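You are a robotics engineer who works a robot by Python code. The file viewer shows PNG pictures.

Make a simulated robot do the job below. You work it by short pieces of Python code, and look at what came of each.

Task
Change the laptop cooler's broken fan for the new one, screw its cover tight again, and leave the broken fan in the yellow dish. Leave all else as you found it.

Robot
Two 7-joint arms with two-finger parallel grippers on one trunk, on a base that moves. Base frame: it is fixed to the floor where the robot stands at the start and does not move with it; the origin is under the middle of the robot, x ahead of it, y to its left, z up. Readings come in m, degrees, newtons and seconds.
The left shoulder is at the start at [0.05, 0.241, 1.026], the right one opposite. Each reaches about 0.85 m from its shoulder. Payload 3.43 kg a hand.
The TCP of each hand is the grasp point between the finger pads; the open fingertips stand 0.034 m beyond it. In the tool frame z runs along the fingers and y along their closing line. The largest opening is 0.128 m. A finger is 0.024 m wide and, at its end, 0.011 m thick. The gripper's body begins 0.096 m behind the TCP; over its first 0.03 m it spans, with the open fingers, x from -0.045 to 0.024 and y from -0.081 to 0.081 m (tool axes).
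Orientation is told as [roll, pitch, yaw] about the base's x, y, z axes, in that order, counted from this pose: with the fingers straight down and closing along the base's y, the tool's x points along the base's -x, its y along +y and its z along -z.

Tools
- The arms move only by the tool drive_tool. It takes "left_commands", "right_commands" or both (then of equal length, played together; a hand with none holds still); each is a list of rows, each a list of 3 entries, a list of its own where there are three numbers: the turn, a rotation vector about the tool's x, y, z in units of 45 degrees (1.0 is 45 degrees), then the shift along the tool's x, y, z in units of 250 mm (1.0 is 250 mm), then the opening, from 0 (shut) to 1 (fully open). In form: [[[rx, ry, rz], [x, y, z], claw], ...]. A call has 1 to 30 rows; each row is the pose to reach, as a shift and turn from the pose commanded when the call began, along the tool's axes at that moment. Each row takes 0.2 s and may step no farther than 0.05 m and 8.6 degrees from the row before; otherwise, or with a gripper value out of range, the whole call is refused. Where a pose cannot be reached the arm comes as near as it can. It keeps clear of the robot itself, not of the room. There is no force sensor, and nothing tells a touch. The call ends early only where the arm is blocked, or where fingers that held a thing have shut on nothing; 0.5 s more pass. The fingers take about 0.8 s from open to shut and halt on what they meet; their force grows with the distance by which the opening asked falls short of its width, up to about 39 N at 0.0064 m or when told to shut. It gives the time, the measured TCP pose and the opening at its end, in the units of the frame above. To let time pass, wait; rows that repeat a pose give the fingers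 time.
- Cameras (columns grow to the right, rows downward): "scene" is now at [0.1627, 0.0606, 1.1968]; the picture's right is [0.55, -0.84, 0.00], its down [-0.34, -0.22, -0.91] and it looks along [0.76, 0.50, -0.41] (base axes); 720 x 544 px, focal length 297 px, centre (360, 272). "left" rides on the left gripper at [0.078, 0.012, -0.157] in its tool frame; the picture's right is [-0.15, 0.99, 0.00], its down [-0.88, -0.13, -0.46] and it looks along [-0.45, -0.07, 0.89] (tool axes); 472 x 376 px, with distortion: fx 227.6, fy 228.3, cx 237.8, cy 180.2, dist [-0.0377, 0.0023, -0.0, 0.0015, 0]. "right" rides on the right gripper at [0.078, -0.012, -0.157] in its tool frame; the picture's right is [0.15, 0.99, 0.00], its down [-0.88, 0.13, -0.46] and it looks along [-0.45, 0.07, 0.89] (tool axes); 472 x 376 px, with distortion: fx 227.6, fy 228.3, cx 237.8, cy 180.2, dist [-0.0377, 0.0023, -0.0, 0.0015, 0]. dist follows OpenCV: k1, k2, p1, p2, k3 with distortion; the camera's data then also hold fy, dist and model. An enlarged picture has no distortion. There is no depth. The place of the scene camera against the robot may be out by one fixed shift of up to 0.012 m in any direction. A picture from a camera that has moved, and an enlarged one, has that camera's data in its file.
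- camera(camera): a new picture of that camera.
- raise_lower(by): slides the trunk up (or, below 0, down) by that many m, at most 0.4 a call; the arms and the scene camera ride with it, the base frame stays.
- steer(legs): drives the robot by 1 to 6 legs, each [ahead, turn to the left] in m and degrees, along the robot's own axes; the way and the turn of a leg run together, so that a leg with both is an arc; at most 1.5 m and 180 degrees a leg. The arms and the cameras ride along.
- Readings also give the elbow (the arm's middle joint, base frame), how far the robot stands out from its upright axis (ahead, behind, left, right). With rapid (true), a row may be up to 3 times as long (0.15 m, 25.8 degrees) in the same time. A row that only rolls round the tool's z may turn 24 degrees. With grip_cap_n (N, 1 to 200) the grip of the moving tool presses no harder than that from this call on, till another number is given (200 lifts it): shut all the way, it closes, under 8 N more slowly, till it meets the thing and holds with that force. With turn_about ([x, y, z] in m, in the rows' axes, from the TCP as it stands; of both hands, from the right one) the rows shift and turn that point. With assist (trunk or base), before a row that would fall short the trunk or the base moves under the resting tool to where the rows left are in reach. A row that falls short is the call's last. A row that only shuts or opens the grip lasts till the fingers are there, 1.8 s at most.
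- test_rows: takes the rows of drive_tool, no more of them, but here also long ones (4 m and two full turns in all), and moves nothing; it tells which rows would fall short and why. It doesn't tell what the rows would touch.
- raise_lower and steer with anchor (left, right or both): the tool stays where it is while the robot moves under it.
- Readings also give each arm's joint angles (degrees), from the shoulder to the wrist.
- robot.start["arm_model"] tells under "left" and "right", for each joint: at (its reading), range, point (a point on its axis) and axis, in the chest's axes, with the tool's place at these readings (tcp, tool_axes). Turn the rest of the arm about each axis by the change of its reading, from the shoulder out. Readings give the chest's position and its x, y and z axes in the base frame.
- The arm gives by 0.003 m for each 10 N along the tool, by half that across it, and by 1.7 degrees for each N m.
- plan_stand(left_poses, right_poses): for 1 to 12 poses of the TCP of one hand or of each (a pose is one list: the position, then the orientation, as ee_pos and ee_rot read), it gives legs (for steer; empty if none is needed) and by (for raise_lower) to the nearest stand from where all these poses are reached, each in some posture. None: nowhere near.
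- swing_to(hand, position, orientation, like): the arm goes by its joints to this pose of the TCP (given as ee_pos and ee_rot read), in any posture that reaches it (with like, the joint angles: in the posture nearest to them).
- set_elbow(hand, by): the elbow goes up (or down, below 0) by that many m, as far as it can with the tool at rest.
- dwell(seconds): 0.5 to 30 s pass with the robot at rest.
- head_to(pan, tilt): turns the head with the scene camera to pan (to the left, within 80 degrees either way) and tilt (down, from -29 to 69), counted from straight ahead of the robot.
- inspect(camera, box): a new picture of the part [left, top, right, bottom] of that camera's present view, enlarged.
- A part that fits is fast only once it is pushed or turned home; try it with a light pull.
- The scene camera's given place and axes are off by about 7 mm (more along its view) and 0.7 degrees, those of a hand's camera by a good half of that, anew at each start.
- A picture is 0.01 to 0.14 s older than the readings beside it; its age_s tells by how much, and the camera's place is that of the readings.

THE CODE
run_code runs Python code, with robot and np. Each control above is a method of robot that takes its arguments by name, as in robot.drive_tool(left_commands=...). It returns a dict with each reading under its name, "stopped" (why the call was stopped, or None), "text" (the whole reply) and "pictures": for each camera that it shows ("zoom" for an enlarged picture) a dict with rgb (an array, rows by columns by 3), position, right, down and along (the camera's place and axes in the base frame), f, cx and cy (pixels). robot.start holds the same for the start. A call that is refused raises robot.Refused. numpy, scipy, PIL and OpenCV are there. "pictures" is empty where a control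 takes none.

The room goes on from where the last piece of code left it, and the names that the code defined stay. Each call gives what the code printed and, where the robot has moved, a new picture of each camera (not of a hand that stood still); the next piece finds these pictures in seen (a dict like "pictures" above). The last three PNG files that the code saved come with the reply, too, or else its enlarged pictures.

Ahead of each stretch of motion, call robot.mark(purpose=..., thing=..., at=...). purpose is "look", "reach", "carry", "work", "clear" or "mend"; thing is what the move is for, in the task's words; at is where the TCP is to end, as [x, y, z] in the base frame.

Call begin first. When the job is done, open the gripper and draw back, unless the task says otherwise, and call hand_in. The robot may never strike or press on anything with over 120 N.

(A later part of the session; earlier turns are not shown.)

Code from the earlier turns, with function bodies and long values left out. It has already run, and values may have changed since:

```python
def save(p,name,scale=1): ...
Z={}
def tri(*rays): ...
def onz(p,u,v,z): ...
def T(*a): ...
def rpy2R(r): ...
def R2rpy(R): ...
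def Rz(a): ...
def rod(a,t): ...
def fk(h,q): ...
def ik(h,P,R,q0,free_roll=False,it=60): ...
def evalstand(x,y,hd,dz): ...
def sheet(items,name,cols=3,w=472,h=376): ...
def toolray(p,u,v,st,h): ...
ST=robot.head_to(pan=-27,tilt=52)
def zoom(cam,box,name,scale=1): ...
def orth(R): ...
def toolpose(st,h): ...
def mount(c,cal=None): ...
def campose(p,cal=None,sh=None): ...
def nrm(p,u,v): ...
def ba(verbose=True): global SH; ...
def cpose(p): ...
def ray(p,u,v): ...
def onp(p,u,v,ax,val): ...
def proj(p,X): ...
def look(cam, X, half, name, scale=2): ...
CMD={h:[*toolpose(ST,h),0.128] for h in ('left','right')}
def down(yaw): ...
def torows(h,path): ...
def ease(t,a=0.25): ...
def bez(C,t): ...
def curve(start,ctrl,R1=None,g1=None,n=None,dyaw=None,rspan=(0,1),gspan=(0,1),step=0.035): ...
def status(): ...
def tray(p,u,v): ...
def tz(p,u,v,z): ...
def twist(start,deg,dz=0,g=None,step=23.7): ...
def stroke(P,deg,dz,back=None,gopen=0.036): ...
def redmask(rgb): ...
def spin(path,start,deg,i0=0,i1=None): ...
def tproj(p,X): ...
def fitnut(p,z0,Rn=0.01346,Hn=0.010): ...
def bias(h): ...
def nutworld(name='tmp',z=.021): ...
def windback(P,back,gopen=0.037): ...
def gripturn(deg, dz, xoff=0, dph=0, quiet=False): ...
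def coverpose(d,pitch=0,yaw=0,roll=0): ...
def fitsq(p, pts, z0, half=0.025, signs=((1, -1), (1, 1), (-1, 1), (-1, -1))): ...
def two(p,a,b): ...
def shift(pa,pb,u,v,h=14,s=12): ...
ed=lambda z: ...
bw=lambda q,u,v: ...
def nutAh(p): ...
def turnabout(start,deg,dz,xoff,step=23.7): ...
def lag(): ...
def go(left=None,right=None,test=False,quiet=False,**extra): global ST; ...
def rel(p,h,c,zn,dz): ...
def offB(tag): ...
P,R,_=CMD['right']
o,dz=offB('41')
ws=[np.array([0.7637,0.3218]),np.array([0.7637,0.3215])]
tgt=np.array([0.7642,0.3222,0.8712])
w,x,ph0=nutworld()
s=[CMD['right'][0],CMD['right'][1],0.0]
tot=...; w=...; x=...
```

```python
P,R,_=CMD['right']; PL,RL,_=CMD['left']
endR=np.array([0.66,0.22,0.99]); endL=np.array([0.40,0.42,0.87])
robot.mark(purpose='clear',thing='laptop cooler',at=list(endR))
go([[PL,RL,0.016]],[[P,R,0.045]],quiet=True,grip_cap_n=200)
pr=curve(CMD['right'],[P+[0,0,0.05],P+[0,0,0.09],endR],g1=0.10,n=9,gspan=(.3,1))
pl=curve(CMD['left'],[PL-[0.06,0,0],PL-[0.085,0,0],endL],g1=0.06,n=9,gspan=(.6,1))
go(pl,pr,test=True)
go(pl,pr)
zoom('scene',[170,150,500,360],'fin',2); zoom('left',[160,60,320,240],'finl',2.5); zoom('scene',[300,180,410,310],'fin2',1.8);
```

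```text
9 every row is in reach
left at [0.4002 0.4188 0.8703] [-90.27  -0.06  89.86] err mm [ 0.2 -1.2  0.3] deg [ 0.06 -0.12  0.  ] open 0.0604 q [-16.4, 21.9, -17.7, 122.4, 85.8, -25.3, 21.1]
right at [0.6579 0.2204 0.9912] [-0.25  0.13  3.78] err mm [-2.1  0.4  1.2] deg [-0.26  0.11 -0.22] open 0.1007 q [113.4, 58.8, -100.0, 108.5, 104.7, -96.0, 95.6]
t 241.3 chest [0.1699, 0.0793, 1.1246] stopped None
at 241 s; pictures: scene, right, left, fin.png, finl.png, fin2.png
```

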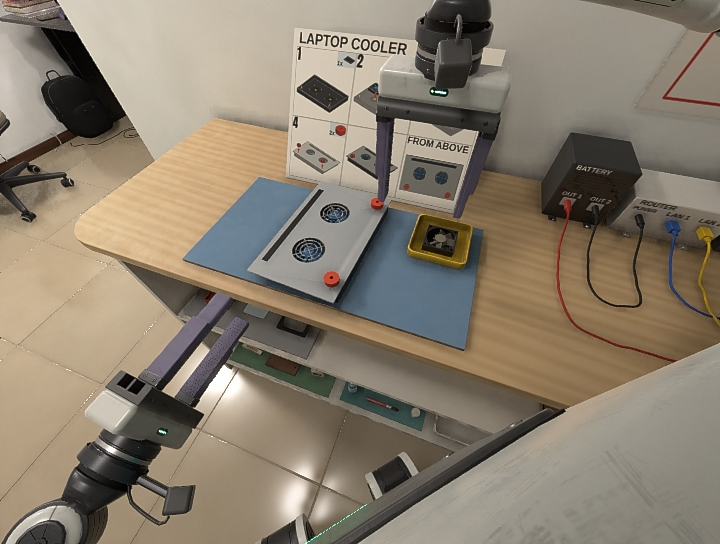

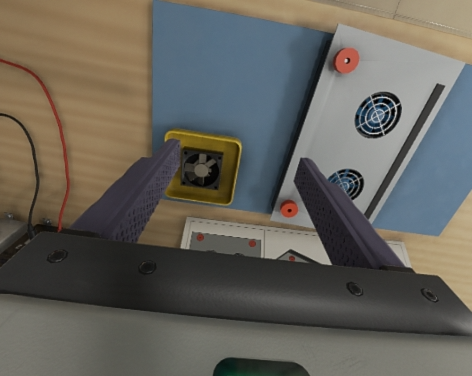

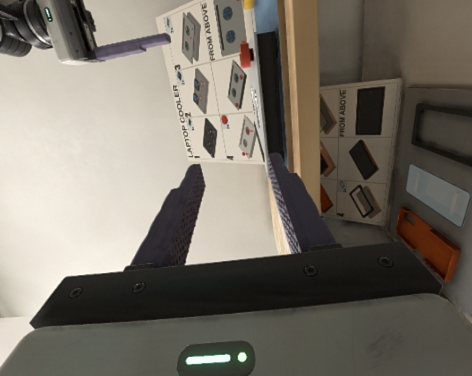

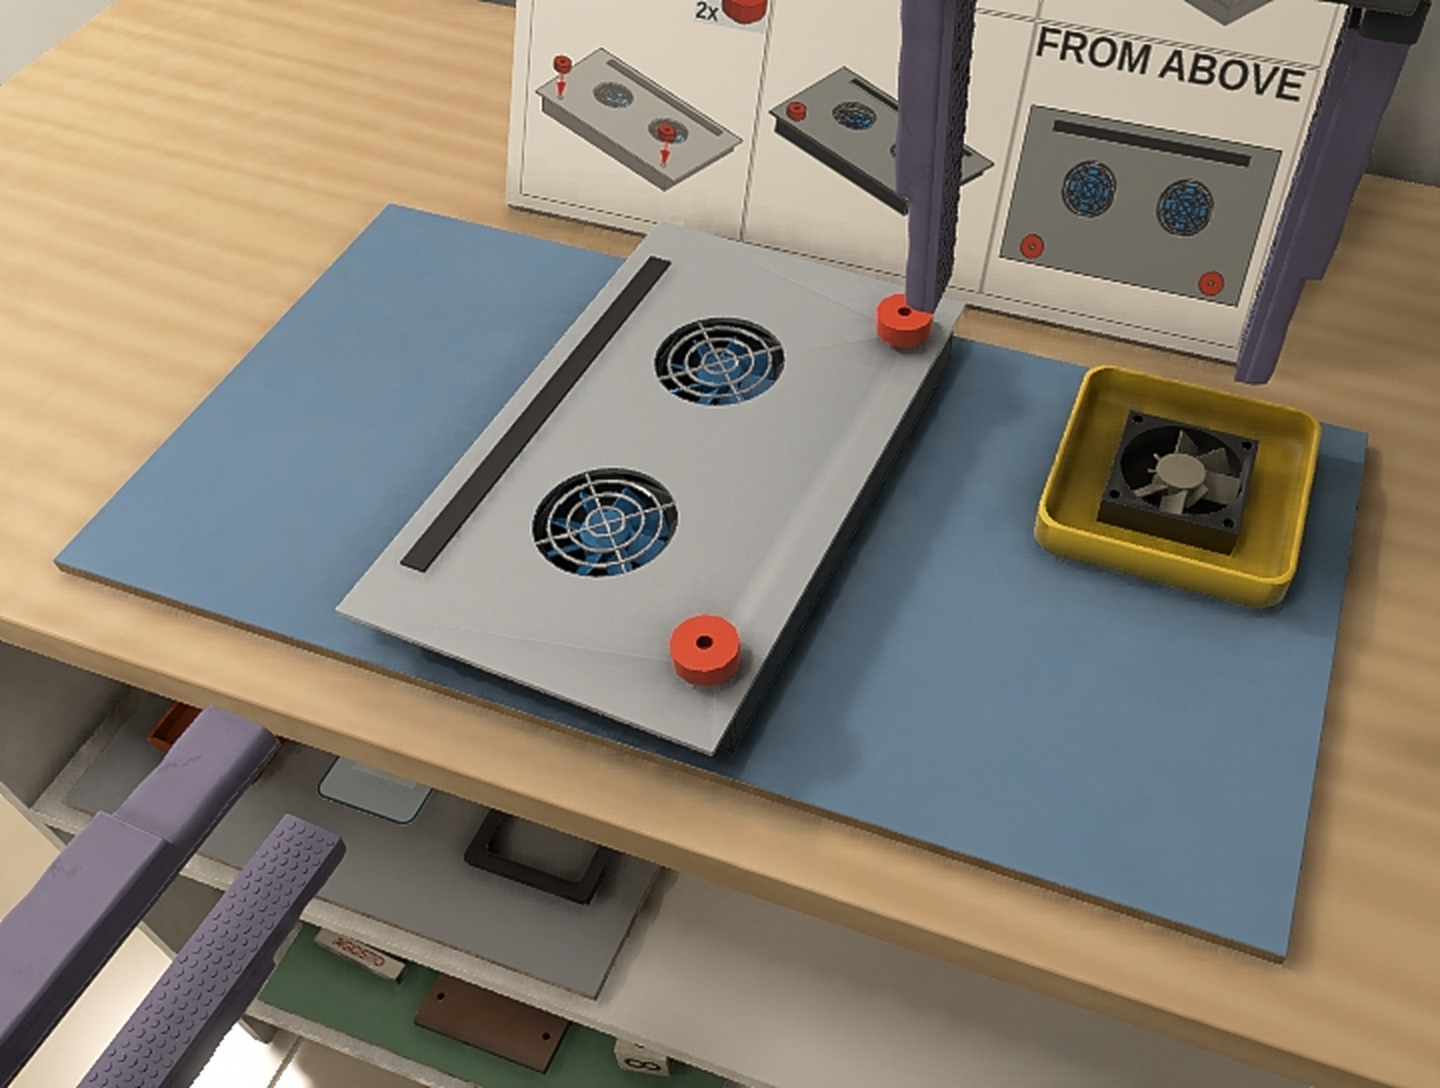

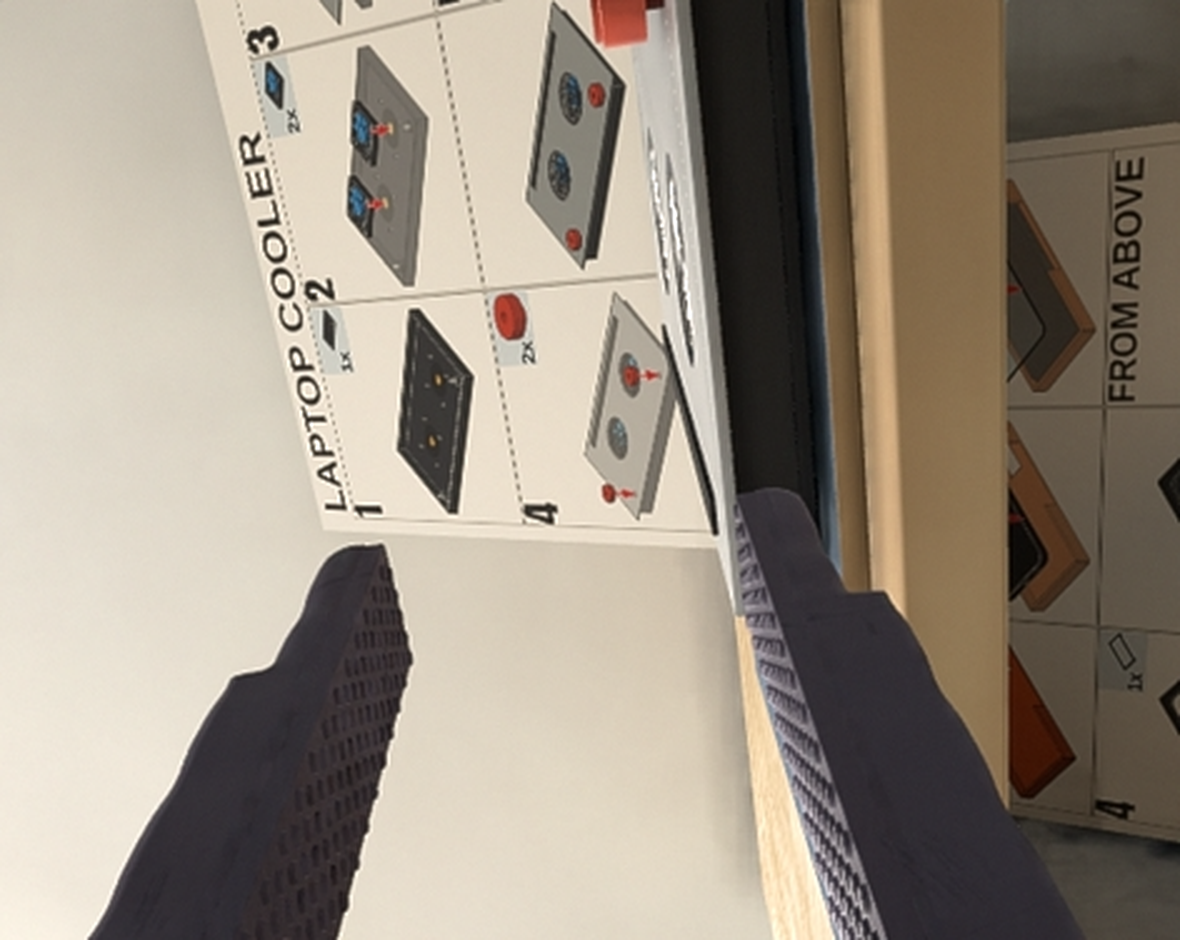

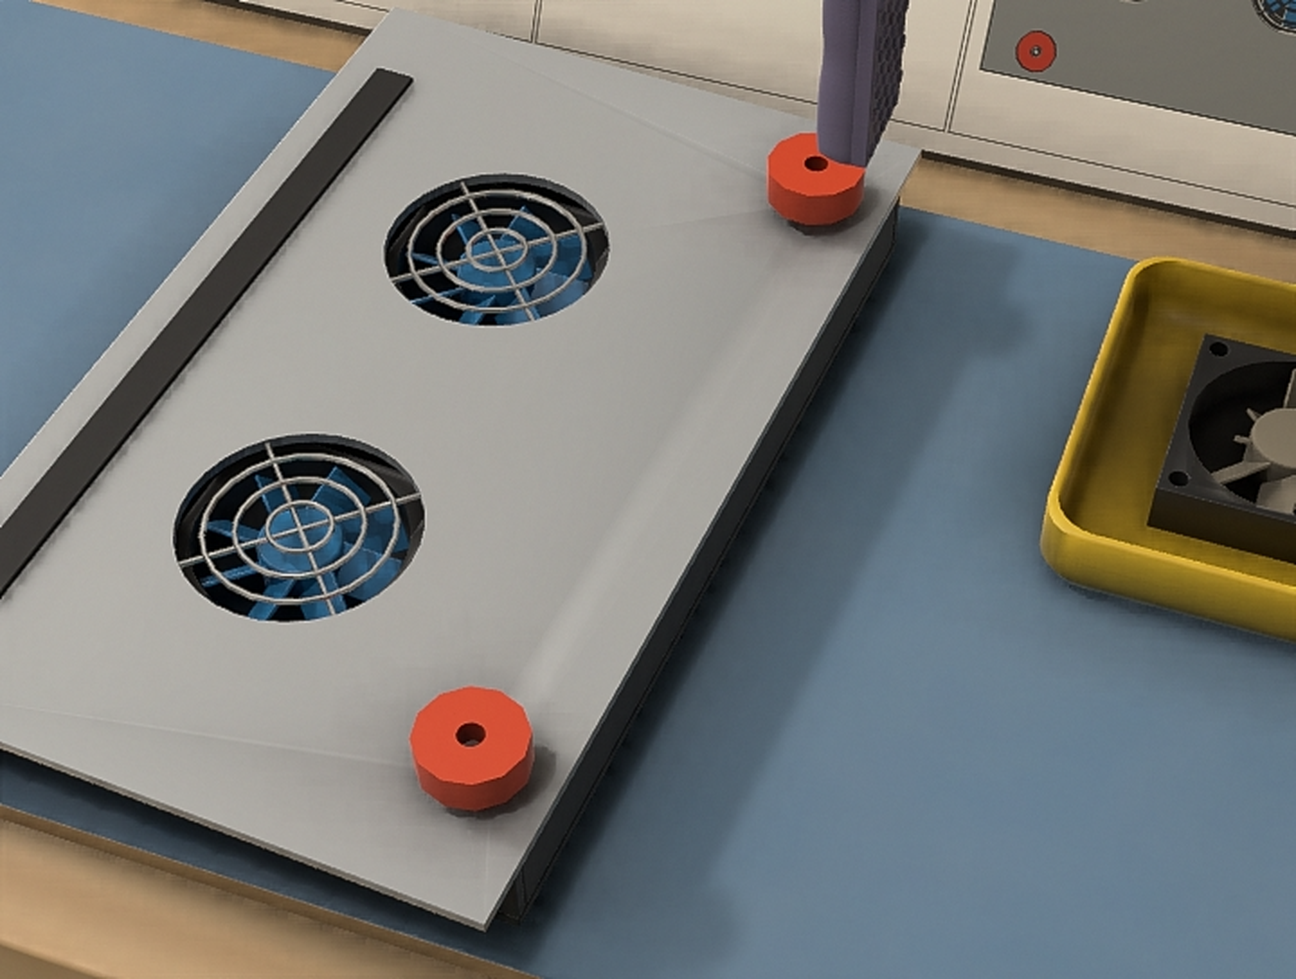

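Request:
hand_in()

```text
Handed in.
```

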